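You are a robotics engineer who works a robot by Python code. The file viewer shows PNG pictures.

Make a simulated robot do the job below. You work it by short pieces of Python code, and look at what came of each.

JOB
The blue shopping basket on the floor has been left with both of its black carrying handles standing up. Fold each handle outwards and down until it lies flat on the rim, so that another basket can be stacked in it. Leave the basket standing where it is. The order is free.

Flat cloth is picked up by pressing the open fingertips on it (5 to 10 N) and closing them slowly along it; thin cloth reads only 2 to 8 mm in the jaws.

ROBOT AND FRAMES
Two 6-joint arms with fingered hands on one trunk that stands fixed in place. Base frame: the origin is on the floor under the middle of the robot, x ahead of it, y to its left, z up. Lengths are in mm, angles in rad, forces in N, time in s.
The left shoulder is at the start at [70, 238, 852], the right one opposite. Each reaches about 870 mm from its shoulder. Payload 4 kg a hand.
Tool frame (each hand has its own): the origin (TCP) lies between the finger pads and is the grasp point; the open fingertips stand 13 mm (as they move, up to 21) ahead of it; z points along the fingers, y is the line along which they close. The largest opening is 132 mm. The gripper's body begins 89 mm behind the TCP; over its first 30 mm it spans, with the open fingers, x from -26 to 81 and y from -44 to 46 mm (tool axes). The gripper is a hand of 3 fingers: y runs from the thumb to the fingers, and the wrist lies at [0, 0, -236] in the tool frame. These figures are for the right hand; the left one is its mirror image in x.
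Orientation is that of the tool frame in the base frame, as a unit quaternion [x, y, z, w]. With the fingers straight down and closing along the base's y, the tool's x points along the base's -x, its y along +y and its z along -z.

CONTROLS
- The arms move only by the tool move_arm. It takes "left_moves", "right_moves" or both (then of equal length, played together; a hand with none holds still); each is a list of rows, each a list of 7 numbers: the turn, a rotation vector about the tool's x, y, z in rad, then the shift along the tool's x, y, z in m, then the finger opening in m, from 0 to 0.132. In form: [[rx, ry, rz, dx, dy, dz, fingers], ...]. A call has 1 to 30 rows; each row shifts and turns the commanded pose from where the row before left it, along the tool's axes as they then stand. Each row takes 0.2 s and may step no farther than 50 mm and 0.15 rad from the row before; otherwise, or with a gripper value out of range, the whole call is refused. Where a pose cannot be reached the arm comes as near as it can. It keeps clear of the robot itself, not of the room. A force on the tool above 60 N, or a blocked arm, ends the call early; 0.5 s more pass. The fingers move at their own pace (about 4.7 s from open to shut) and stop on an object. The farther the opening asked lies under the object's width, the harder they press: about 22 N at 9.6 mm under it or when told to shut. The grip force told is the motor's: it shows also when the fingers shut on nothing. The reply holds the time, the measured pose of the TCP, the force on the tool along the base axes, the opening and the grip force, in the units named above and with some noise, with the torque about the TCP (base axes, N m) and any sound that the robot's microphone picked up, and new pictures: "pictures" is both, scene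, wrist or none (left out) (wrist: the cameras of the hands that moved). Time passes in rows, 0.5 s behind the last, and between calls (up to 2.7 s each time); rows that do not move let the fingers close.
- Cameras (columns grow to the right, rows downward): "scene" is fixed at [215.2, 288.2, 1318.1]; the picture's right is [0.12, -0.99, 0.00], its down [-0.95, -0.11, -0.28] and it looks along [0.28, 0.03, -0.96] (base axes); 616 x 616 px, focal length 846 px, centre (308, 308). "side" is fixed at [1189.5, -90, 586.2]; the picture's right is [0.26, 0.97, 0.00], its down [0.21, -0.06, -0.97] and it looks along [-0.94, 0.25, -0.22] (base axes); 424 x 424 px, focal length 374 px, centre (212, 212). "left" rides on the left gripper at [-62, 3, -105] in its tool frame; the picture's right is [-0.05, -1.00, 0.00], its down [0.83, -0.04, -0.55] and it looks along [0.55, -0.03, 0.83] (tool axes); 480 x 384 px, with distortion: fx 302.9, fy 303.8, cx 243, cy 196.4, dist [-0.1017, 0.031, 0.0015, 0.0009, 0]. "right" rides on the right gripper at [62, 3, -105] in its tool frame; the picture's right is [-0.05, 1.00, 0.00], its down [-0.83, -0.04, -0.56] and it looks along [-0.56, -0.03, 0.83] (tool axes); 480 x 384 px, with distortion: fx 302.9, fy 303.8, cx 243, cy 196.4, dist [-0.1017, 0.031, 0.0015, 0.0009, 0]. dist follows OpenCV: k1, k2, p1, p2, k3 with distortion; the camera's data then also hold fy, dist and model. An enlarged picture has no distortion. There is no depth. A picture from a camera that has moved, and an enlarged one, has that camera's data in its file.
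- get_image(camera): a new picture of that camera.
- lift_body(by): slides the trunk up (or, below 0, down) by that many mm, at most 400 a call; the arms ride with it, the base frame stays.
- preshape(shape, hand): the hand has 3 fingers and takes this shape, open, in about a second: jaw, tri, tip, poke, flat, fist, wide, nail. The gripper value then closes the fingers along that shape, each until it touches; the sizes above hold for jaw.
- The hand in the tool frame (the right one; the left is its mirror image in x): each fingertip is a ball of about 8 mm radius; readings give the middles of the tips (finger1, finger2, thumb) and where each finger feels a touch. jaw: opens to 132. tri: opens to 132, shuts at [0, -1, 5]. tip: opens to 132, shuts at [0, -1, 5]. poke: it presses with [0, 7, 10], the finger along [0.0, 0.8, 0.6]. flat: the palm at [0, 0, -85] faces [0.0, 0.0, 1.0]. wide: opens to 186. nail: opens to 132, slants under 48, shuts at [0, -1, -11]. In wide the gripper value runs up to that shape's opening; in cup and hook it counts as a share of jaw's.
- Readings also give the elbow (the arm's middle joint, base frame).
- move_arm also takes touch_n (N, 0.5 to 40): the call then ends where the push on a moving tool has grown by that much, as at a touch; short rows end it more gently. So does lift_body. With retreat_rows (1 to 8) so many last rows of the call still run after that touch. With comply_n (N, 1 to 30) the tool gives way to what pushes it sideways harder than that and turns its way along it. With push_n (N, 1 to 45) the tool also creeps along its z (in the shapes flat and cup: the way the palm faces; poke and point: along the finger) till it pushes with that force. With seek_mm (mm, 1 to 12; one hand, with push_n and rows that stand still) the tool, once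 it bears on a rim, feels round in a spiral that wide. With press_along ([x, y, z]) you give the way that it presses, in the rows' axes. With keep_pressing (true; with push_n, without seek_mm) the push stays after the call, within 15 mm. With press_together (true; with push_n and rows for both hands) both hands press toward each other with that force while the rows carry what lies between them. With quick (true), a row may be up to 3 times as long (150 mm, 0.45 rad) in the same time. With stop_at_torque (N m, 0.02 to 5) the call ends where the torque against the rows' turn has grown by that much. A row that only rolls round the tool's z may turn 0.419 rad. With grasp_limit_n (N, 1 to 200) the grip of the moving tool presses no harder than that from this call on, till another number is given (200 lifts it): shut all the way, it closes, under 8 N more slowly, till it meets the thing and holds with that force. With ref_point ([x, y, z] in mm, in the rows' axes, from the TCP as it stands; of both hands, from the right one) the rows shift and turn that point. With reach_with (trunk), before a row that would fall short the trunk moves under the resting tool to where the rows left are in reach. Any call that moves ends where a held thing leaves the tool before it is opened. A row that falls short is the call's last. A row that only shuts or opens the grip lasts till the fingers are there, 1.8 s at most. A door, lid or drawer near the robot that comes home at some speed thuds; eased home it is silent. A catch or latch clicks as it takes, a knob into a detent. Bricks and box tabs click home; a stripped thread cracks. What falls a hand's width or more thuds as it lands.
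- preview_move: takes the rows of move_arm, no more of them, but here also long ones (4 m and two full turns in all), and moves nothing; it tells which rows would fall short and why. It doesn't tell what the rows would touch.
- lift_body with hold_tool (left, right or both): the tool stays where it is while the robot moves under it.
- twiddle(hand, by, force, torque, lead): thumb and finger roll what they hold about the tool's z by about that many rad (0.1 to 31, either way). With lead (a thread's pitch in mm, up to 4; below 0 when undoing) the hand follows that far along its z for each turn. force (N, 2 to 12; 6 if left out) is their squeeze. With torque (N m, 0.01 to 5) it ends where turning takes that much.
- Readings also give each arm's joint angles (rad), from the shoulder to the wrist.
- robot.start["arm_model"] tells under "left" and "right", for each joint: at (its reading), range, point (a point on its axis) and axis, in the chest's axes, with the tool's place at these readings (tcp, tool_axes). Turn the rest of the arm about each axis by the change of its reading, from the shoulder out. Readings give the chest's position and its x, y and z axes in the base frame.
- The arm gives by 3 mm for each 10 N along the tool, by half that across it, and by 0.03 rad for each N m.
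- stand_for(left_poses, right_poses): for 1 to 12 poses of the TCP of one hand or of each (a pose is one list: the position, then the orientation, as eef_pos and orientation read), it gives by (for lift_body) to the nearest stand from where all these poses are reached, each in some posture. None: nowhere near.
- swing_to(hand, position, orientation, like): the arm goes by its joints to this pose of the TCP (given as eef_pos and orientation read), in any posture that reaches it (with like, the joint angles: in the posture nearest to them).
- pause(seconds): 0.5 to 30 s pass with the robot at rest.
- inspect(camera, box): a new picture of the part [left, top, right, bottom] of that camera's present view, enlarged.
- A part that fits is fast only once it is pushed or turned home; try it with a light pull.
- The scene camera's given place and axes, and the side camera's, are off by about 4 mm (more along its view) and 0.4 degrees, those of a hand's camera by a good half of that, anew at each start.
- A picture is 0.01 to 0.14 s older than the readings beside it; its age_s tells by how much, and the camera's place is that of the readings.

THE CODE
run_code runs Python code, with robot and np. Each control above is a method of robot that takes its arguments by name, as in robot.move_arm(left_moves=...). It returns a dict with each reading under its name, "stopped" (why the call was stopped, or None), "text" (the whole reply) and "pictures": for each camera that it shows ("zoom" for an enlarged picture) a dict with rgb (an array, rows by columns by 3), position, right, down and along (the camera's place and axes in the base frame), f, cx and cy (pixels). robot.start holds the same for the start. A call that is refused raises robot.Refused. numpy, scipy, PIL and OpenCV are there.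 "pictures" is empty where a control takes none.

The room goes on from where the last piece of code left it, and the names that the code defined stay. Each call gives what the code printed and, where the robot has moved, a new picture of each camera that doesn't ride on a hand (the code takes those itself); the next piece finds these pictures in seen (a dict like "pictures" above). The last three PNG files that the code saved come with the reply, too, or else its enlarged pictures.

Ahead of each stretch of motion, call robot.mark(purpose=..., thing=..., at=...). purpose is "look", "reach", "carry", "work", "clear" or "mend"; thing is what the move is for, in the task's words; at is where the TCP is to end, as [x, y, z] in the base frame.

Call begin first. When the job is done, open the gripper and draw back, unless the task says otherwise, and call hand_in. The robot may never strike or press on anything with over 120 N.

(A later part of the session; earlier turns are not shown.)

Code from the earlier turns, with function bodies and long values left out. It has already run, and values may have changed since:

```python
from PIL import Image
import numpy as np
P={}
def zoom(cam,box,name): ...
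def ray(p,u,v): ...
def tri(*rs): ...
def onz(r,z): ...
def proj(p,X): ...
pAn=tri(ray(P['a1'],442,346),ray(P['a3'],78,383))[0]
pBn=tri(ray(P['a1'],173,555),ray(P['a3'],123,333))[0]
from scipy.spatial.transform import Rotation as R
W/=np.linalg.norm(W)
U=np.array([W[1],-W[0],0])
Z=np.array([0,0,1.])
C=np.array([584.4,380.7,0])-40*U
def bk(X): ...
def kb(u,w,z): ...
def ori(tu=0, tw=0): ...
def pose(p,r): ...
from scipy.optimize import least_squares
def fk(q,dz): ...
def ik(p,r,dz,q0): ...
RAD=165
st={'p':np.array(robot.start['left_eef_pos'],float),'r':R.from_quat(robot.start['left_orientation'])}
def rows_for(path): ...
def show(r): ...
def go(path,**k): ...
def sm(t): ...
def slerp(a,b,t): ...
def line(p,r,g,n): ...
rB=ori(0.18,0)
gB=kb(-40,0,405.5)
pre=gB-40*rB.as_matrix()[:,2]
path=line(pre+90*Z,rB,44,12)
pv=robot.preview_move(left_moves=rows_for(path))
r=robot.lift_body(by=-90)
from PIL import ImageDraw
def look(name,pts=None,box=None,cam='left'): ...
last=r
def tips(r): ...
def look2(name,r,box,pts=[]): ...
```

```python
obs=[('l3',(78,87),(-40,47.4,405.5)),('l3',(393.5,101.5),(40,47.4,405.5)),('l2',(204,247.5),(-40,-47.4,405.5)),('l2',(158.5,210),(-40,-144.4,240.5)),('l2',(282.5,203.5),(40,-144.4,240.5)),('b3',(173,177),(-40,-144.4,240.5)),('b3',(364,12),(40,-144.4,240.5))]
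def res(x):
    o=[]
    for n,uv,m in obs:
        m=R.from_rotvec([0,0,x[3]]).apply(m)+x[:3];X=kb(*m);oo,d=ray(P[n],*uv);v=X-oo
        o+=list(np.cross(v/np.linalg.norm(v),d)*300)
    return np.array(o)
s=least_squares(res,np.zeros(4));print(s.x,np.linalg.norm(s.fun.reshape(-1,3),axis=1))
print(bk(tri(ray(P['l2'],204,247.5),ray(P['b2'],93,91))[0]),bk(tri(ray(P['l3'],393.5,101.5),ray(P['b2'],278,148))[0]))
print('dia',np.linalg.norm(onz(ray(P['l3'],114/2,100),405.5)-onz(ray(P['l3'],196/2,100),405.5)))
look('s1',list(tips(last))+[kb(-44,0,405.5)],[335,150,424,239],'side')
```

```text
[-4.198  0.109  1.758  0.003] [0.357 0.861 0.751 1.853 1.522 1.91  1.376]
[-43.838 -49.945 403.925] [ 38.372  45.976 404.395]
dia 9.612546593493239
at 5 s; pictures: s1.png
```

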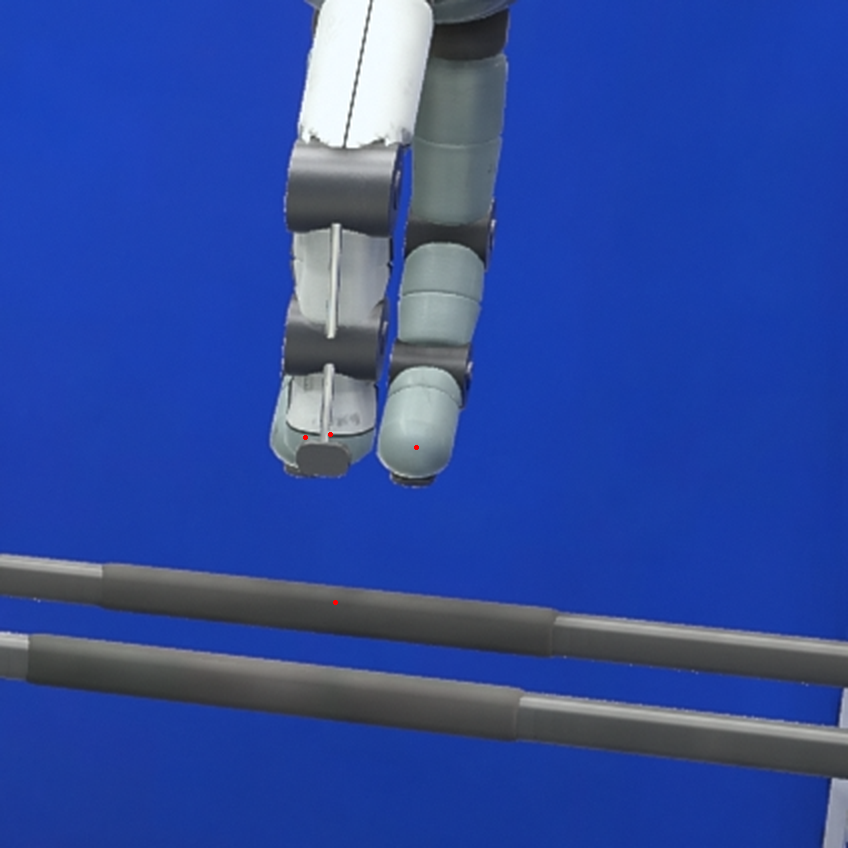

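```python
st['p']=st['p']+0.8*U-1.2*W+2.5*Z
C=C-3.8*U; ZP=240.0
OFF=np.array([0,-0.5,4.5])
def arcpose(s,th,w0,tu,tw):
    t=np.radians(th);rr=ori(tu,tw)
    return kb(s*(40+RAD*np.sin(t)),w0,ZP+RAD*np.cos(t))-rr.apply(OFF),rr
p,rr=arcpose(-1,0,-1,0.18,0)
robot.mark(purpose='reach',thing='nearer black carrying handle',at=list(map(float,p)))
path=line(p,rr,20,5)+[(p,rr,0)]*3
r=go(path,grasp_limit_n=8);print(r['text'])
look2('l2',r,[130,90,370,282])
look('s1',list(tips(r)),[335,170,424,259],'side')
```

```text
stopped None | bk [-41.266  -1.13  408.6  ] cmd [-41.298  -1.    409.338] rot err [ 0.002 -0.     0.001]
 F(u,w,z) [ 0.354  0.919 -0.1  ] width 5.4 grip 8.2
clock: 8.3
left_eef_pos: [523.4, 440.0, 408.6]
left_orientation: [-0.382, 0.92, -0.082, 0.035]
left_contact_force: [0.9, 0.4, -0.1]
left_mean force: [-0.49, -0.44, -0.03]
left_wrist_torque: [0.03, 0.02, -0.02]
left_width: 5.4
left_grasp_force: 8.2
left_shape: jaw
left_fingertips: [[-11.6, 10.1, 4.9], [11.6, 10.1, 4.6], [0.7, -11.3, 3.5]]
left_touch: [[-11.4, 4.2, 5.8], [11.3, 3.1, 6.6], [-0.2, -4.8, 2.6]]
left_joint angles: [0.393, 0.703, 0.0, 1.548, 0.827, -1.817, 2.382]
left_elbow: [189.7, 444.0, 547.3]
right_eef_pos: [328.2, -237.9, 312.0]
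right_orientation: [0.0, 1.0, -0.001, -0.001]
right_contact_force: [-0.3, -0.1, 0.4]
right_mean force: [0.03, 0.01, 0.05]
right_wrist_torque: [0.0, -0.02, -0.02]
right_width: 131.9
right_grasp_force: 0.0
right_shape: jaw
right_fingertips: [[11.8, 74.6, 5.3], [-11.3, 73.7, 5.0], [0.3, -74.9, 3.4]]
right_joint angles: [-0.222, 0.0, 0.0, 2.227, -0.002, -2.007, -1.571]
right_elbow: [30.2, -237.5, 443.4]
left joints allow a turn about the tool's z of: [5.236, -0.524]
trunk travel left (down, up): [-208.0, 732.0]
chest position: [1.3, 1.0, 762.4]
chest axes: [[1.0, 0.0, -0.0018], [0.0, 1.0, -0.0009], [0.0018, 0.0009, 1.0]]
at 8 s; pictures: scene, side, l2.png, s1.png
```

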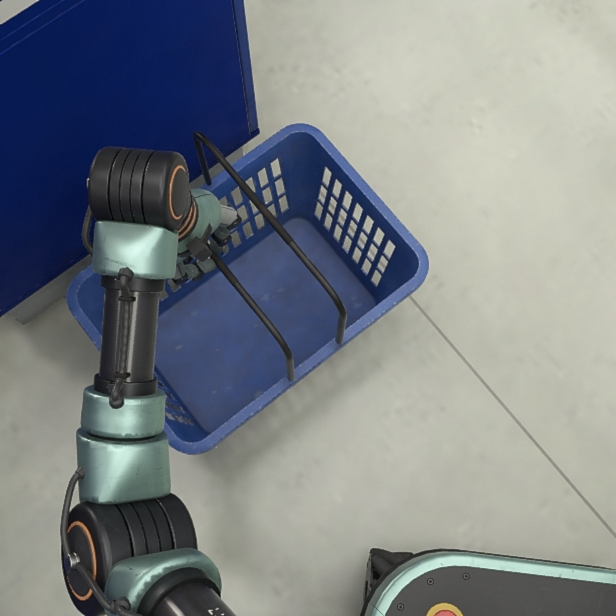

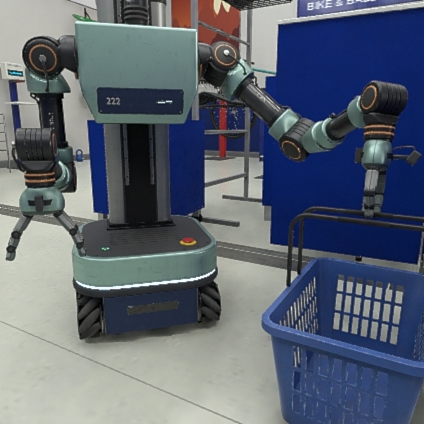

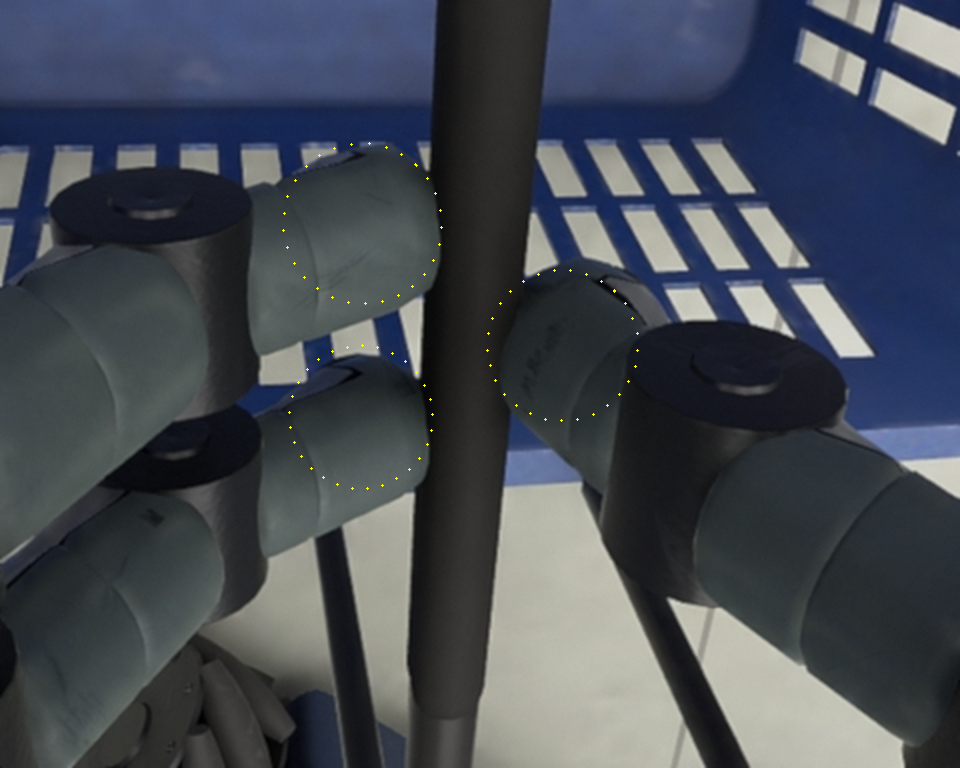

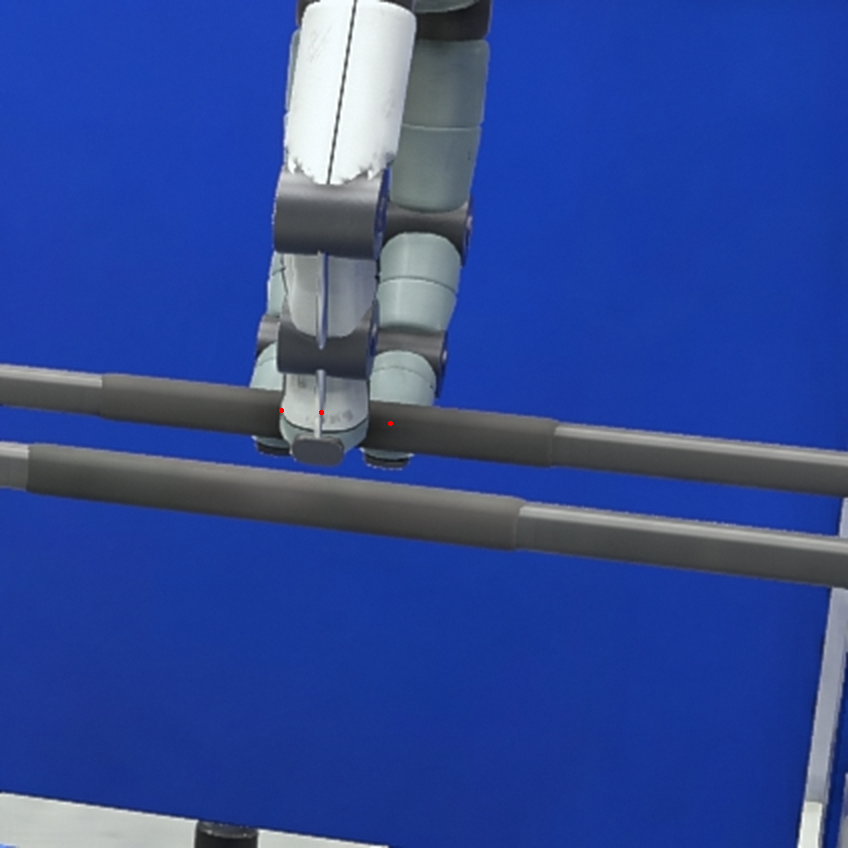

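```python
def tuB(th): return 0.18-0.40*min(1,th/66)
pe,_=arcpose(-1,90,-1,tuB(90),0)
full=[(*arcpose(-1,th,-1,tuB(th),0),0) for th in np.linspace(5,90,18)]
print(robot.preview_move(left_moves=rows_for(full))['text'])
robot.mark(purpose='work',thing='nearer black carrying handle',at=list(map(float,pe)))
path=[(*arcpose(-1,th,-1,tuB(th),0),0) for th in np.linspace(3,30,10)]
r=go(path,touch_n=7);print(r['left_fingertips'],r.get('left_touch'),[l for l in r['text'].split('\n') if 'sound' in l or 'heard' in l])
look2('l2',r,[130,90,370,282])
```

```text
every row is in reach
left fingertips at the last pose, as now bent (base frame): [[409.0, 572.0, 242.0], [392.0, 555.0, 242.0], [415.0, 549.0, 238.0]]
stopped None | bk [-124.069   -2.403  388.   ] cmd [-122.992   -1.     387.395] rot err [-0.001 -0.003 -0.   ]
 F(u,w,z) [-0.777  1.203  1.7  ] width 3.5 grip 8.3
[[-12.4, 10.7, 5.5], [11.2, 10.8, 6.2], [0.4, -9.4, 3.8]] [[-12.1, 4.8, 5.8], [10.1, 4.4, 6.3], [-0.2, -3.8, 6.3]] []
at 12 s; pictures: scene, side, l2.png
```

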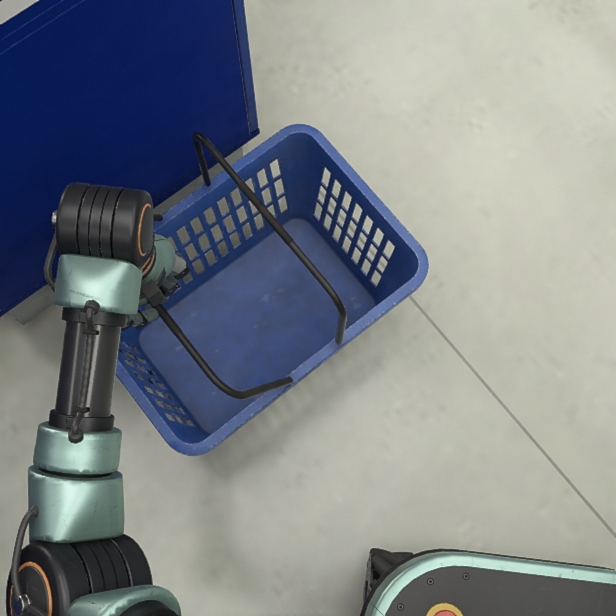

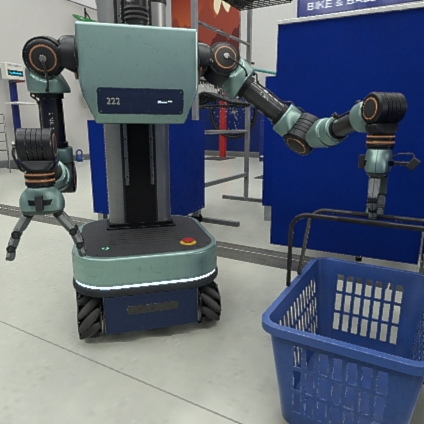

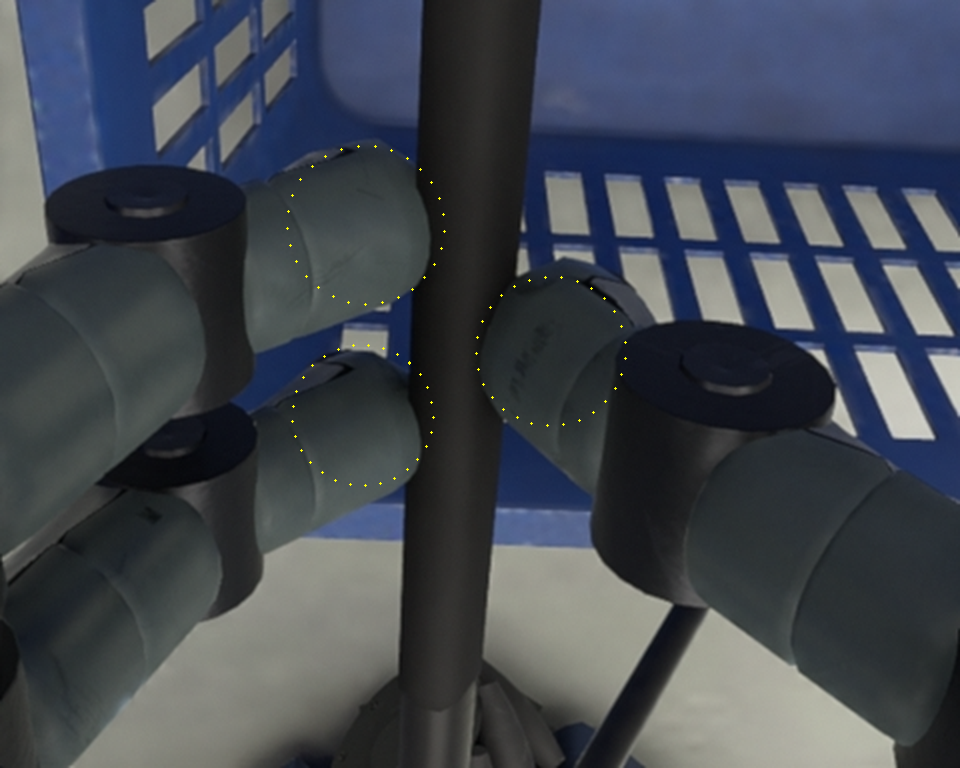

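```python
path=[]
for th in np.linspace(34,78,12):
    OFF=np.array([0,-0.5,4.5-1.5*min(1,(th-30)/16)])
    path.append((*arcpose(-1,th,-1,tuB(th),0),0))
r=go(path,touch_n=7);print(r['left_fingertips'],r.get('left_touch'),[l for l in r['text'].split('\n') if 'sound' in l or 'heard' in l])
look2('l2',r,[130,90,370,282])
look('s1',list(tips(r)),[290,215,424,349],'side')
```

```text
stopped stopped in row 8 (left hand): the held thing left the tool; the commanded pose is now the measured one | bk [-182.758   -1.363  324.8  ] cmd [-182.758   -1.363  324.8  ] rot err [0. 0. 0.]
 F(u,w,z) [-0.141  0.424 -0.1  ] width 0.0 grip 2.5
[[-12.7, 6.9, 4.7], [11.9, 6.6, 5.0], [0.5, -7.8, 4.0]] None []
at 16 s; pictures: scene, side, l2.png, s1.png
```

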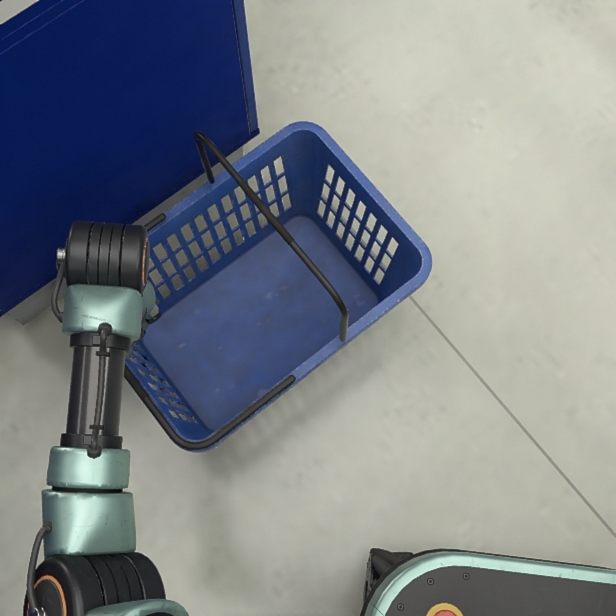

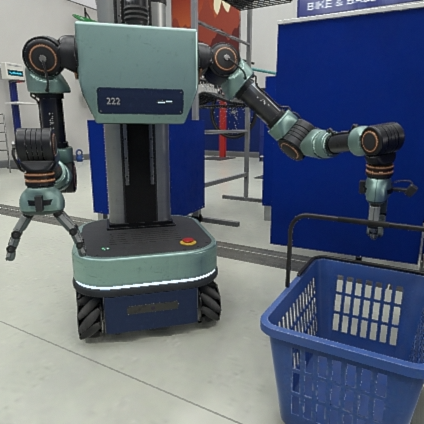

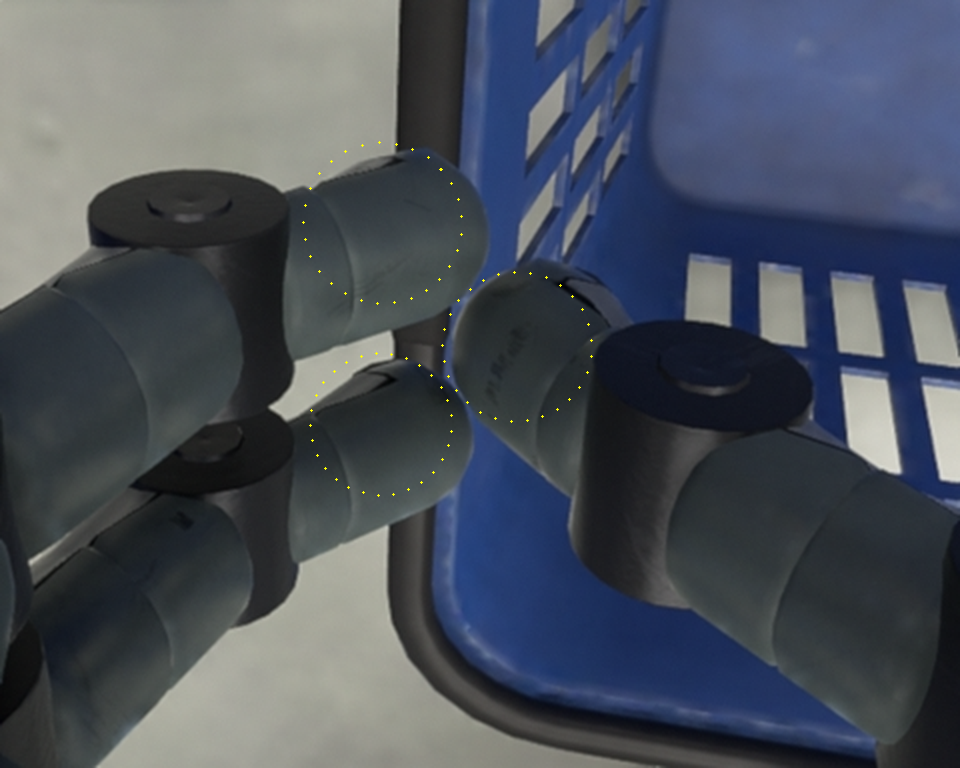

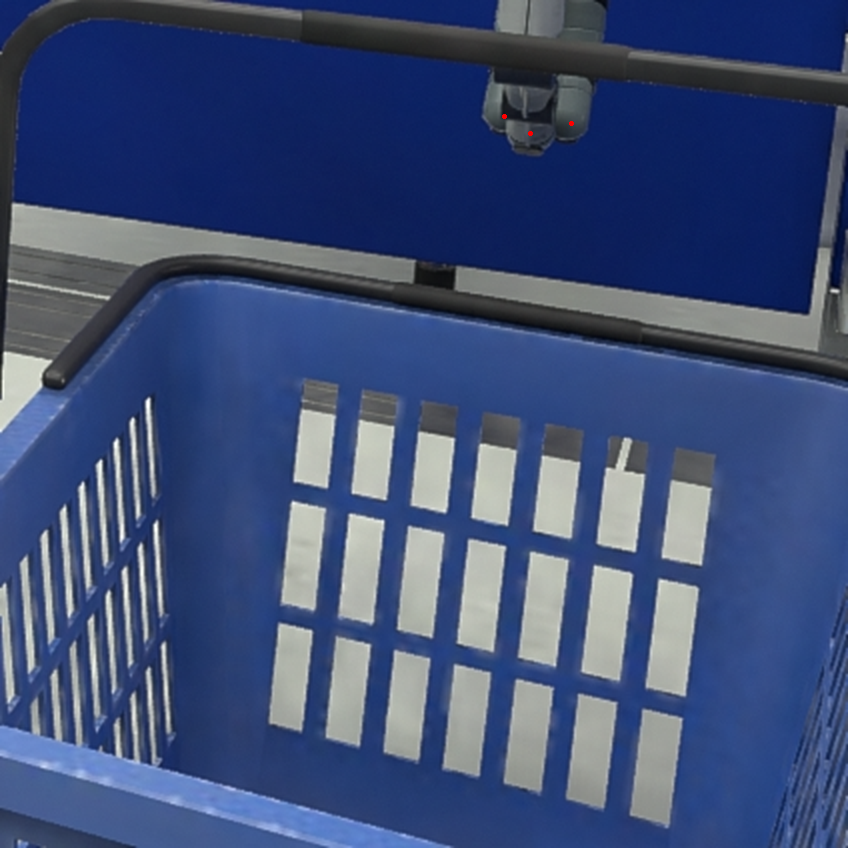

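```python
print(r['text'])
zoom('scene',[260,280,370,390],'e1')
zoom('scene',[200,160,330,290],'e2')
zoom('side',[324,190,424,290],'e3')
```

```text
clock: 16.1
left_eef_pos: [423.1, 539.8, 324.8]
left_orientation: [-0.382, 0.92, 0.084, -0.035]
left_contact_force: [0.2, 0.4, -0.1]
left_wrist_torque: [0.02, 0.0, -0.01]
left_width: 0.0
left_grasp_force: 2.5
left_shape: jaw
left_fingertips: [[-12.7, 6.9, 4.7], [11.9, 6.6, 5.0], [0.5, -7.8, 4.0]]
left_joint angles: [0.176, 0.792, 0.0, 1.473, 0.642, -1.796, 2.265]
left_elbow: [141.7, 465.4, 546.2]
right_eef_pos: [328.2, -237.9, 312.0]
right_orientation: [0.0, 1.0, -0.001, -0.001]
right_contact_force: [0.2, -0.8, 0.6]
right_wrist_torque: [-0.01, 0.0, -0.01]
right_width: 131.9
right_grasp_force: 0.0
right_shape: jaw
right_fingertips: [[11.8, 74.6, 5.3], [-11.3, 73.7, 5.0], [0.3, -74.9, 3.4]]
right_joint angles: [-0.22, 0.0, 0.0, 2.227, -0.002, -2.007, -1.573]
right_elbow: [27.6, -236.1, 443.1]
left joints allow a turn about the tool's z of: [5.236, -0.698]
trunk travel left (down, up): [-208.0, 732.0]
chest position: [1.1, 1.0, 762.4]
chest axes: [[1.0, -0.0001, -0.0015], [0.0001, 1.0, -0.001], [0.0015, 0.001, 1.0]]
stopped in row 8 (left hand): the held thing left the tool; the commanded pose is now the measured one
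at 16 s; pictures: e1.png, e2.png, e3.png
```

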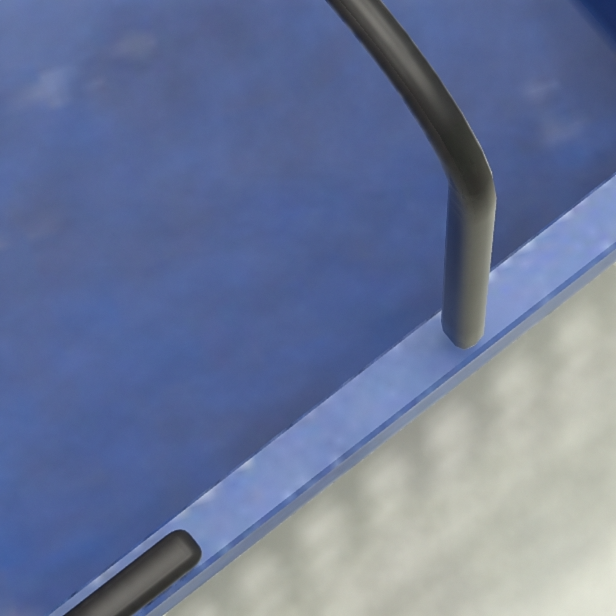

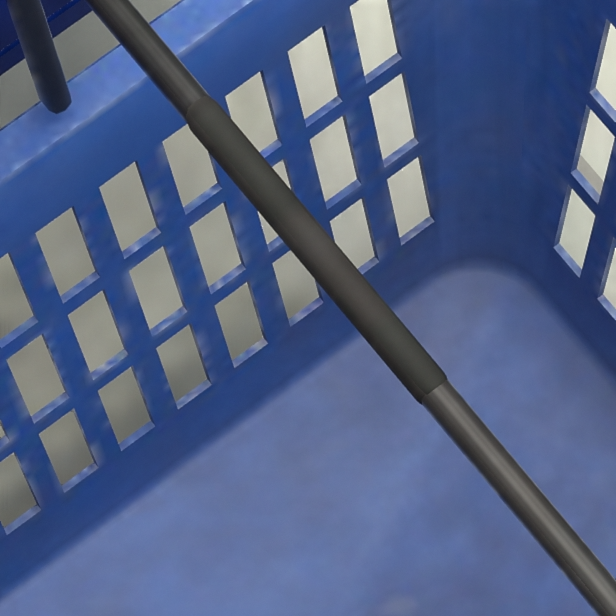

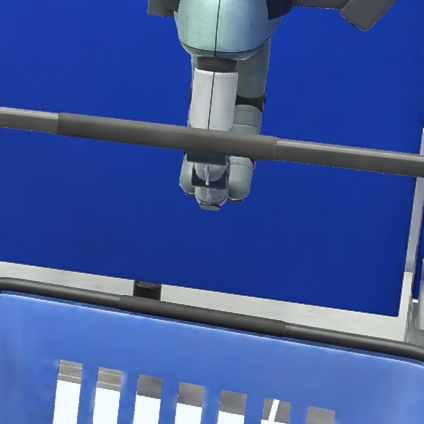

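```python
dp=onz(ray(P['e1'],463,333),240.5)-onz(ray(P['a1'],442,346),240.5)
dpf=onz(ray(P['e2'],57,100),240.5)-onz(ray(P['b1'],41,110),240.5)
db=onz(ray(P['e2'],435,390),405)-onz(ray(P['b1'],430,391),405)
print([ (round(d@U,1),round(d@W,1)) for d in (dp,dpf,db)])
UP=40+(dp+dpf)@U/2; UB=40+db@U+0.5
W0=-27; TW=0.11
rA=ori(0.24,TW); bar=kb(UB,W0,405)
gA=bar+12*rA.as_matrix()[:,2]; preA=bar-34*rA.as_matrix()[:,2]
def bez(Ps,t):
    Ps=np.array(Ps)
    while len(Ps)>1: Ps=Ps[:-1]*(1-t)+Ps[1:]*t
    return Ps[0]
n=14
ctrl=[st['p'],kb(-150,-8,420),kb(5,W0-8,485),preA]
path=[(bez(ctrl,sm(i/n)),slerp(st['r'],rA,sm(min(1,i/n*1.6))),38) for i in range(1,n+1)]
q=r['left_joint angles']
for p,rr,g in path:
    q,e,el=ik(p,rr,-90,q);print(bk(p),'thumb',bk(p+rr.apply([0,-27,5])),round(q[5],2),round(e,1))
def cage(th):
    t=np.radians(th);rr=ori(0.24+0.06*th/90,TW);rad=RAD-7*(1-sm(min(1,th/80)))
    return kb(UP+rad*np.sin(t),W0,ZP+rad*np.cos(t))+5*rr.as_matrix()[:,2],rr
print(robot.preview_move(left_moves=rows_for(path+[(gA,rA,38)]+[(*cage(th),0) for th in np.linspace(0,87,12)]))['text'])
```

```text
[(np.float64(5.8), np.float64(-0.6)), (np.float64(5.6), np.float64(-0.3)), (np.float64(1.1), np.float64(-0.5))]
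[-181.249   -1.666  328.944] thumb [-155.455   -1.605  319.527] -1.79 0.0
[-176.231   -2.645  340.328] thumb [-150.075   -2.482  331.972] -1.77 0.0
[-166.451   -4.481  357.124] thumb [-139.85    -4.192  350.32 ] -1.73 0.0
[-150.799   -7.309  377.221] thumb [-123.792   -6.903  372.276] -1.69 0.0
[-129.098  -11.081  398.333] thumb [-101.806  -10.588  395.35 ] -1.65 0.0
[-102.43   -15.515  418.175] thumb [-75.    -14.976 417.041] -1.64 0.0
[-73.023 -20.137 434.703] thumb [-45.572 -19.583 435.084] -1.67 0.0
[-43.757 -24.388 446.394] thumb [-16.336 -23.837 447.744] -1.73 0.0
[-17.492 -27.771 452.514] thumb [  9.915 -27.222 454.104] -1.81 0.0
[  3.612 -29.986 453.295] thumb [ 31.02  -29.437 454.886] -1.86 0.0
[ 18.577 -31.021 449.979] thumb [ 45.984 -30.472 451.57 ] -1.88 0.0
[ 27.708 -31.163 444.647] thumb [ 55.115 -30.614 446.237] -1.88 0.0
[ 32.249 -30.899 439.818] thumb [ 59.656 -30.35  441.408] -1.87 0.0
[ 33.578 -30.732 437.826] thumb [ 60.986 -30.184 439.417] -1.87 0.0
every row is in reach
left fingertips at the last pose, as now bent (base frame): [[691.0, 255.0, 239.0], [674.0, 238.0, 236.0], [692.0, 237.0, 243.0]]
at 16 s; pictures: scene, side
```

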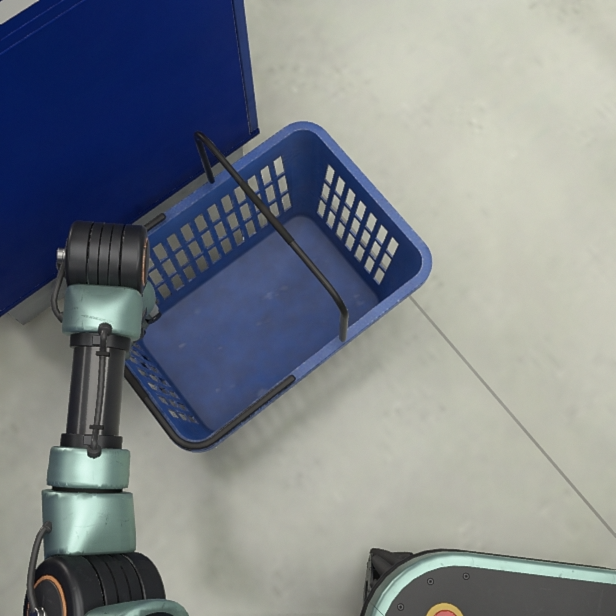

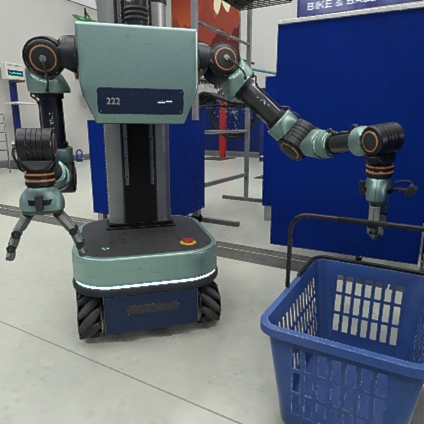

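```python
robot.mark(purpose='reach',thing='farther black carrying handle',at=list(map(float,gA)))
n=11
ts=[sm(i/14)/sm(n/14) for i in range(1,n+1)]
path=[(bez(ctrl,t),slerp(st['r'],rA,sm(min(1,(i+1)/14*1.6))),38) for i,t in enumerate(ts)]
path+=[(preA+(gA-preA)*t,rA,g) for t,g in [(0.33,38),(0.66,38),(0.9,38),(1,30)]]+[(gA,rA,0)]*2
r=go(path,grasp_limit_n=8);print(r['left_fingertips'],r.get('left_touch'))
look2('l2',r,[110,90,390,314],[bar])
look('s1',list(tips(r)),[315,180,404,269],'side')
```

```text
stopped None | bk [ 44.768 -26.305 392.7  ] cmd [ 44.446 -25.683 393.414] rot err [-0.001 -0.     0.   ]
 F(u,w,z) [0.354 0.212 0.7  ] width 0.0 grip 8.0
[[-11.7, 2.6, 5.6], [12.0, 4.0, 4.1], [-0.1, -4.7, 3.2]] [[-8.7, 1.7, -1.3], None, None]
at 22 s; pictures: scene, side, l2.png, s1.png
```

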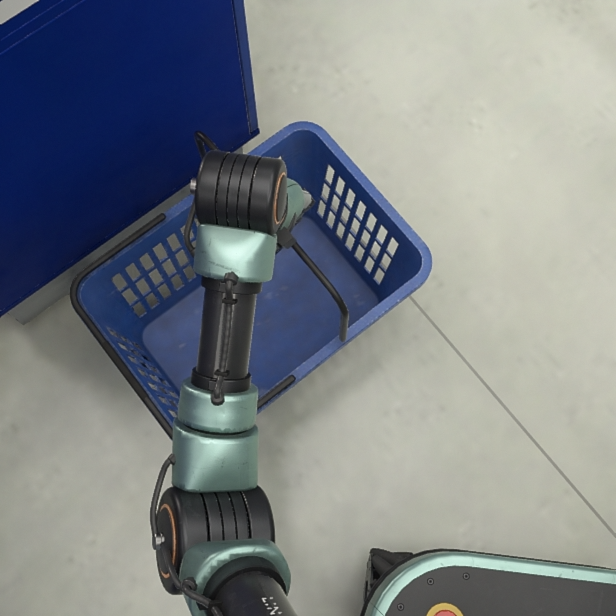

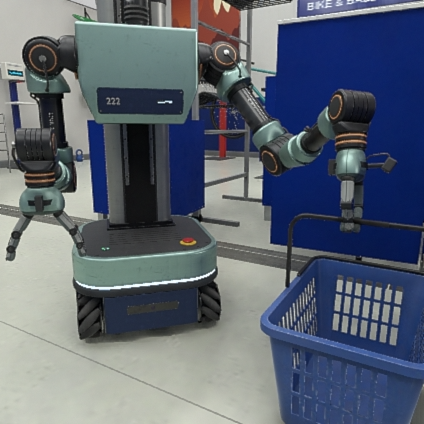

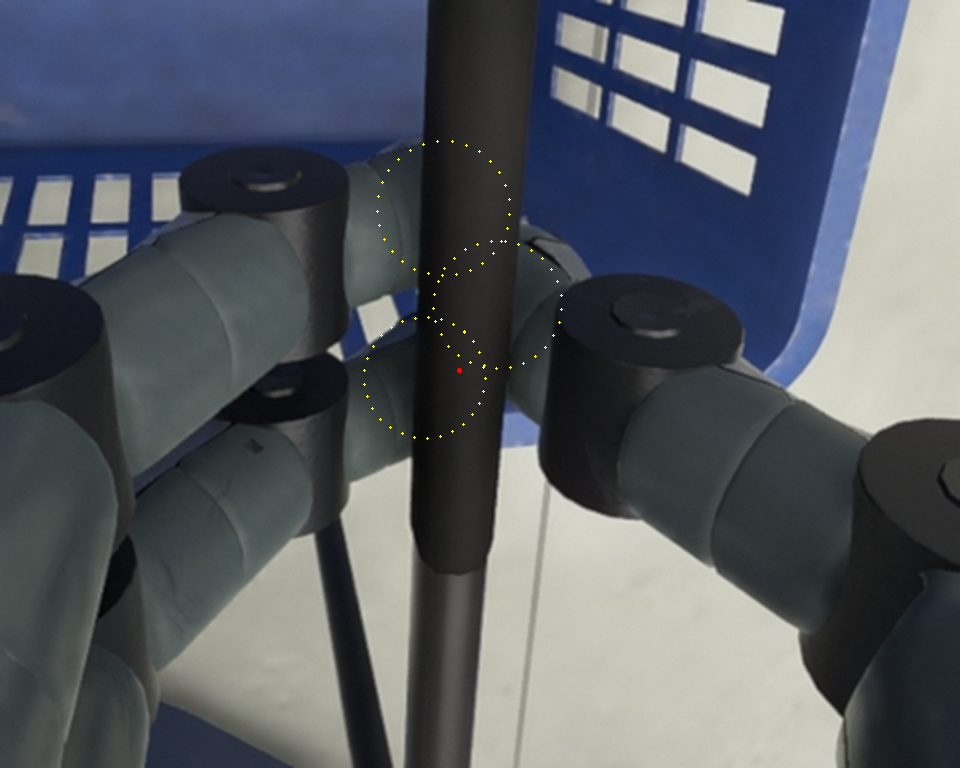

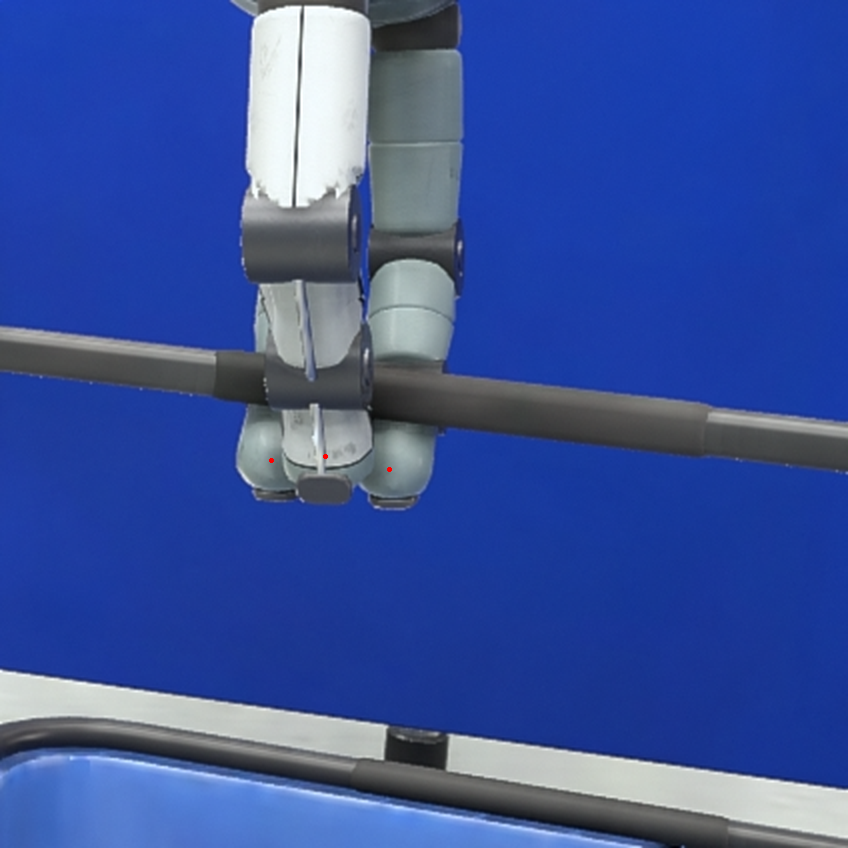

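```python
def cage(th):
    t=np.radians(th);rr=ori(0.24+0.05*th/90,TW);rad=RAD-2.5-4.5*(1-sm(min(1,th/80)))
    return kb(UP+rad*np.sin(t),W0,ZP+rad*np.cos(t))+9*rr.as_matrix()[:,2],rr
robot.mark(purpose='work',thing='farther black carrying handle',at=list(map(float,cage(82)[0])))
r=go([(*cage(th),0) for th in np.linspace(2,42,12)],touch_n=7);print(r['left_fingertips'],r.get('left_touch'))
look2('l2',r,[110,90,390,314])
look('s1',list(tips(r)),[290,200,424,334],'side')
```

```text
stopped None | bk [156.066 -26.541 352.4  ] cmd [155.364 -26.012 350.577] rot err [-0.003  0.004 -0.003]
 F(u,w,z) [ 0.284  0.99  -0.1  ] width 0.0 grip 3.4
[[-11.7, 2.6, 5.6], [11.2, 3.8, 5.1], [0.0, -5.6, 2.2]] None
at 27 s; pictures: scene, side, l2.png, s1.png
```

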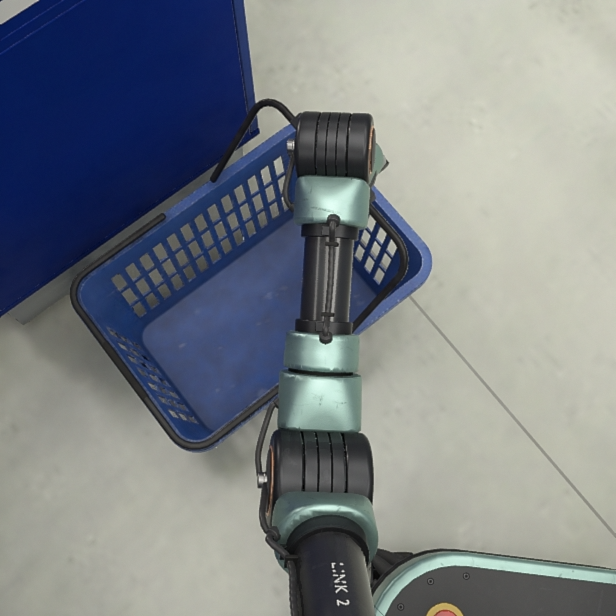

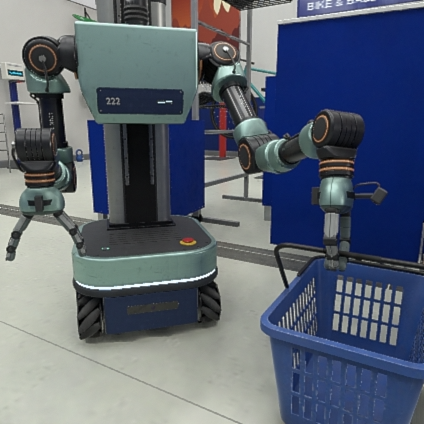

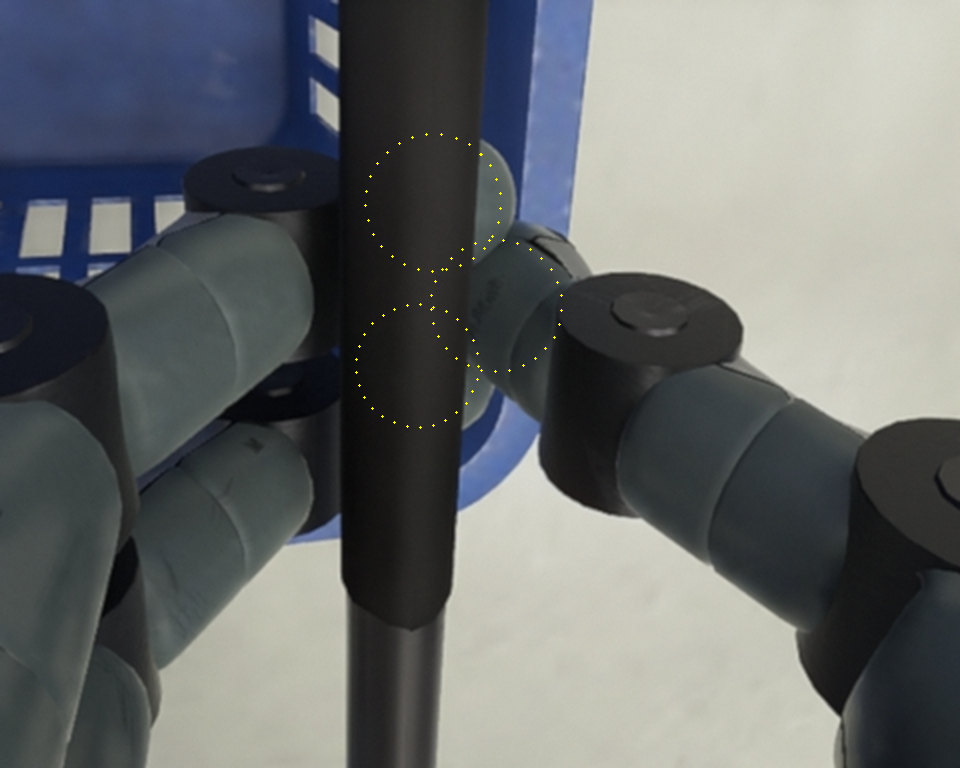

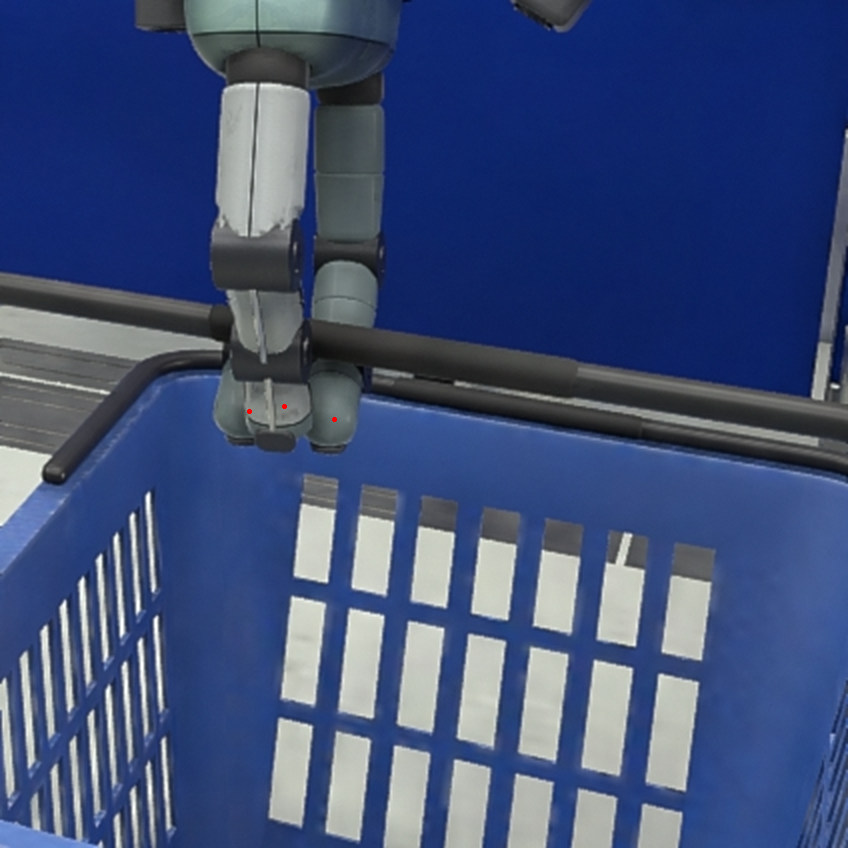

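```python
r=go([(*cage(th),0) for th in np.linspace(45,82,12)],touch_n=4);print(r['left_fingertips'],r.get('left_touch'),[bk(t) for t in tips(r)])
look2('l2',r,[110,90,390,314])
look('s1',list(tips(r)),[255,265,389,399],'side')
```

```text
stopped None | bk [210.585 -25.385 255.   ] cmd [209.133 -26.012 254.032] rot err [-0.001 -0.006 -0.003]
 F(u,w,z) [ 1.343 -0.638  0.4  ] width 0.0 grip 3.2
[[-11.7, 2.6, 5.6], [12.7, 4.5, 5.0], [0.0, -5.6, 2.2]] [None, None, [0.0, -8.3, -17.0]] [array([209.358, -13.12 , 250.198]), array([208.056, -37.425, 247.571]), array([216.577, -25.161, 254.508])]
at 32 s; pictures: scene, side, l2.png, s1.png
```

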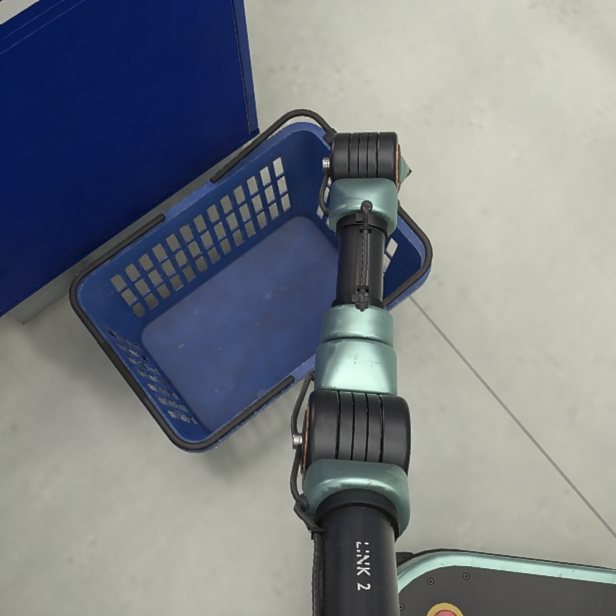

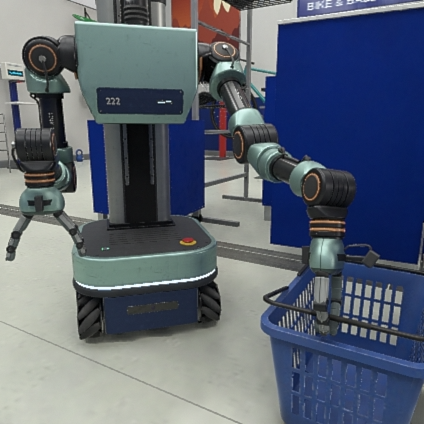

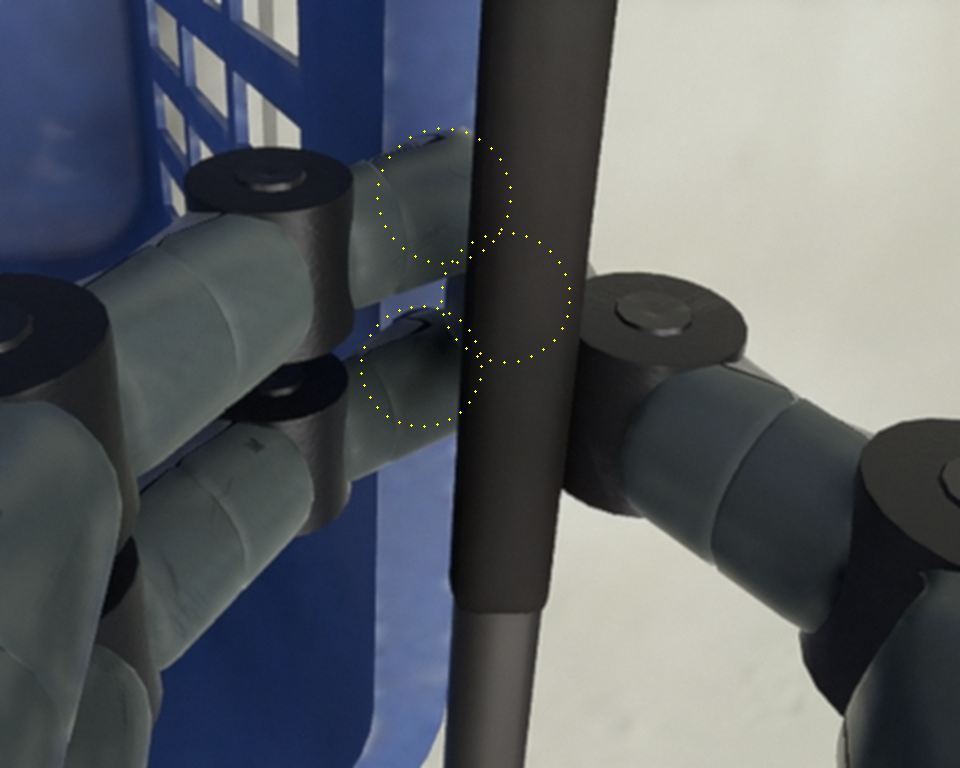

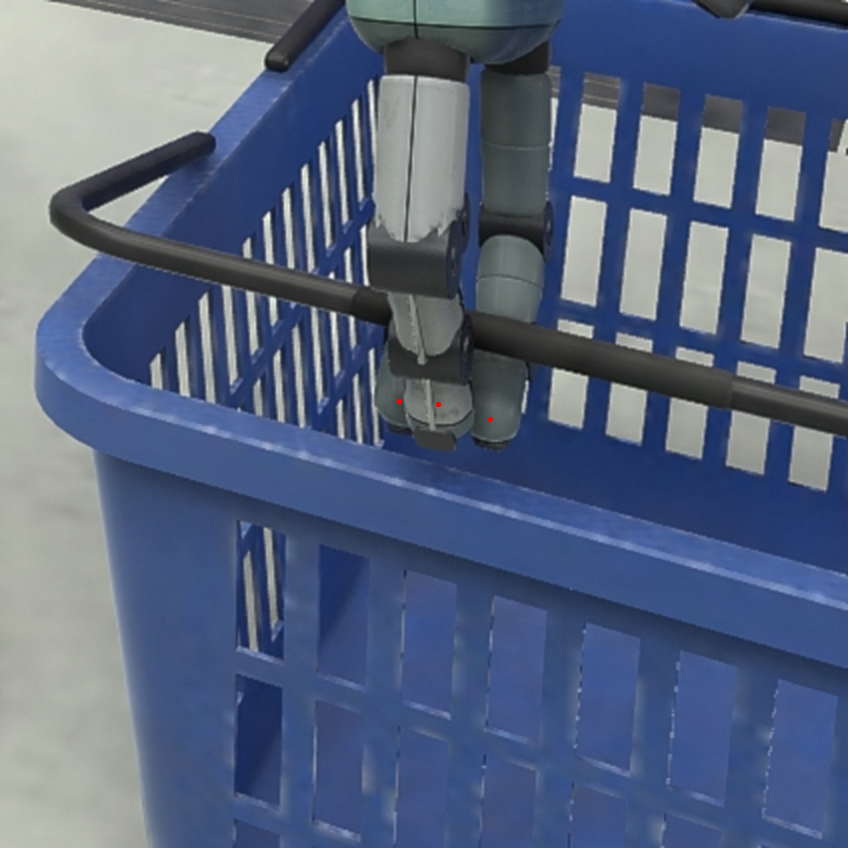

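```python
p0,r0=st['p'].copy(),st['r']
robot.mark(purpose='work',thing='farther black carrying handle',at=list(map(float,p0-4*Z)))
r=go([(p0-d*Z-0.5*U,r0,g) for d,g in [(1,12),(2,12),(3,12),(4,16),(4.5,21),(4.5,27)]]);print(r['left_fingertips'],r.get('left_touch'),r['text'].split('\n')[-2:])
look2('l2',r,[110,90,390,314])
look('s1',list(tips(r)),[255,265,389,399],'side')
```

```text
stopped None | bk [211.009 -26.093 250.7  ] cmd [208.633 -26.012 249.532] rot err [-0.002 -0.004 -0.003]
 F(u,w,z) [-0.848  0.566 -1.   ] width 25.6 grip 0.1
[[-11.5, 22.7, 6.4], [11.7, 20.9, 4.6], [1.0, -22.9, 4.6]] None ['chest position: [1.9, 0.3, 762.3]', 'chest axes: [[1.0, 0.0, -0.0023], [0.0, 1.0, -0.0001], [0.0023, 0.0001, 1.0]]']
at 34 s; pictures: scene, side, l2.png, s1.png
```

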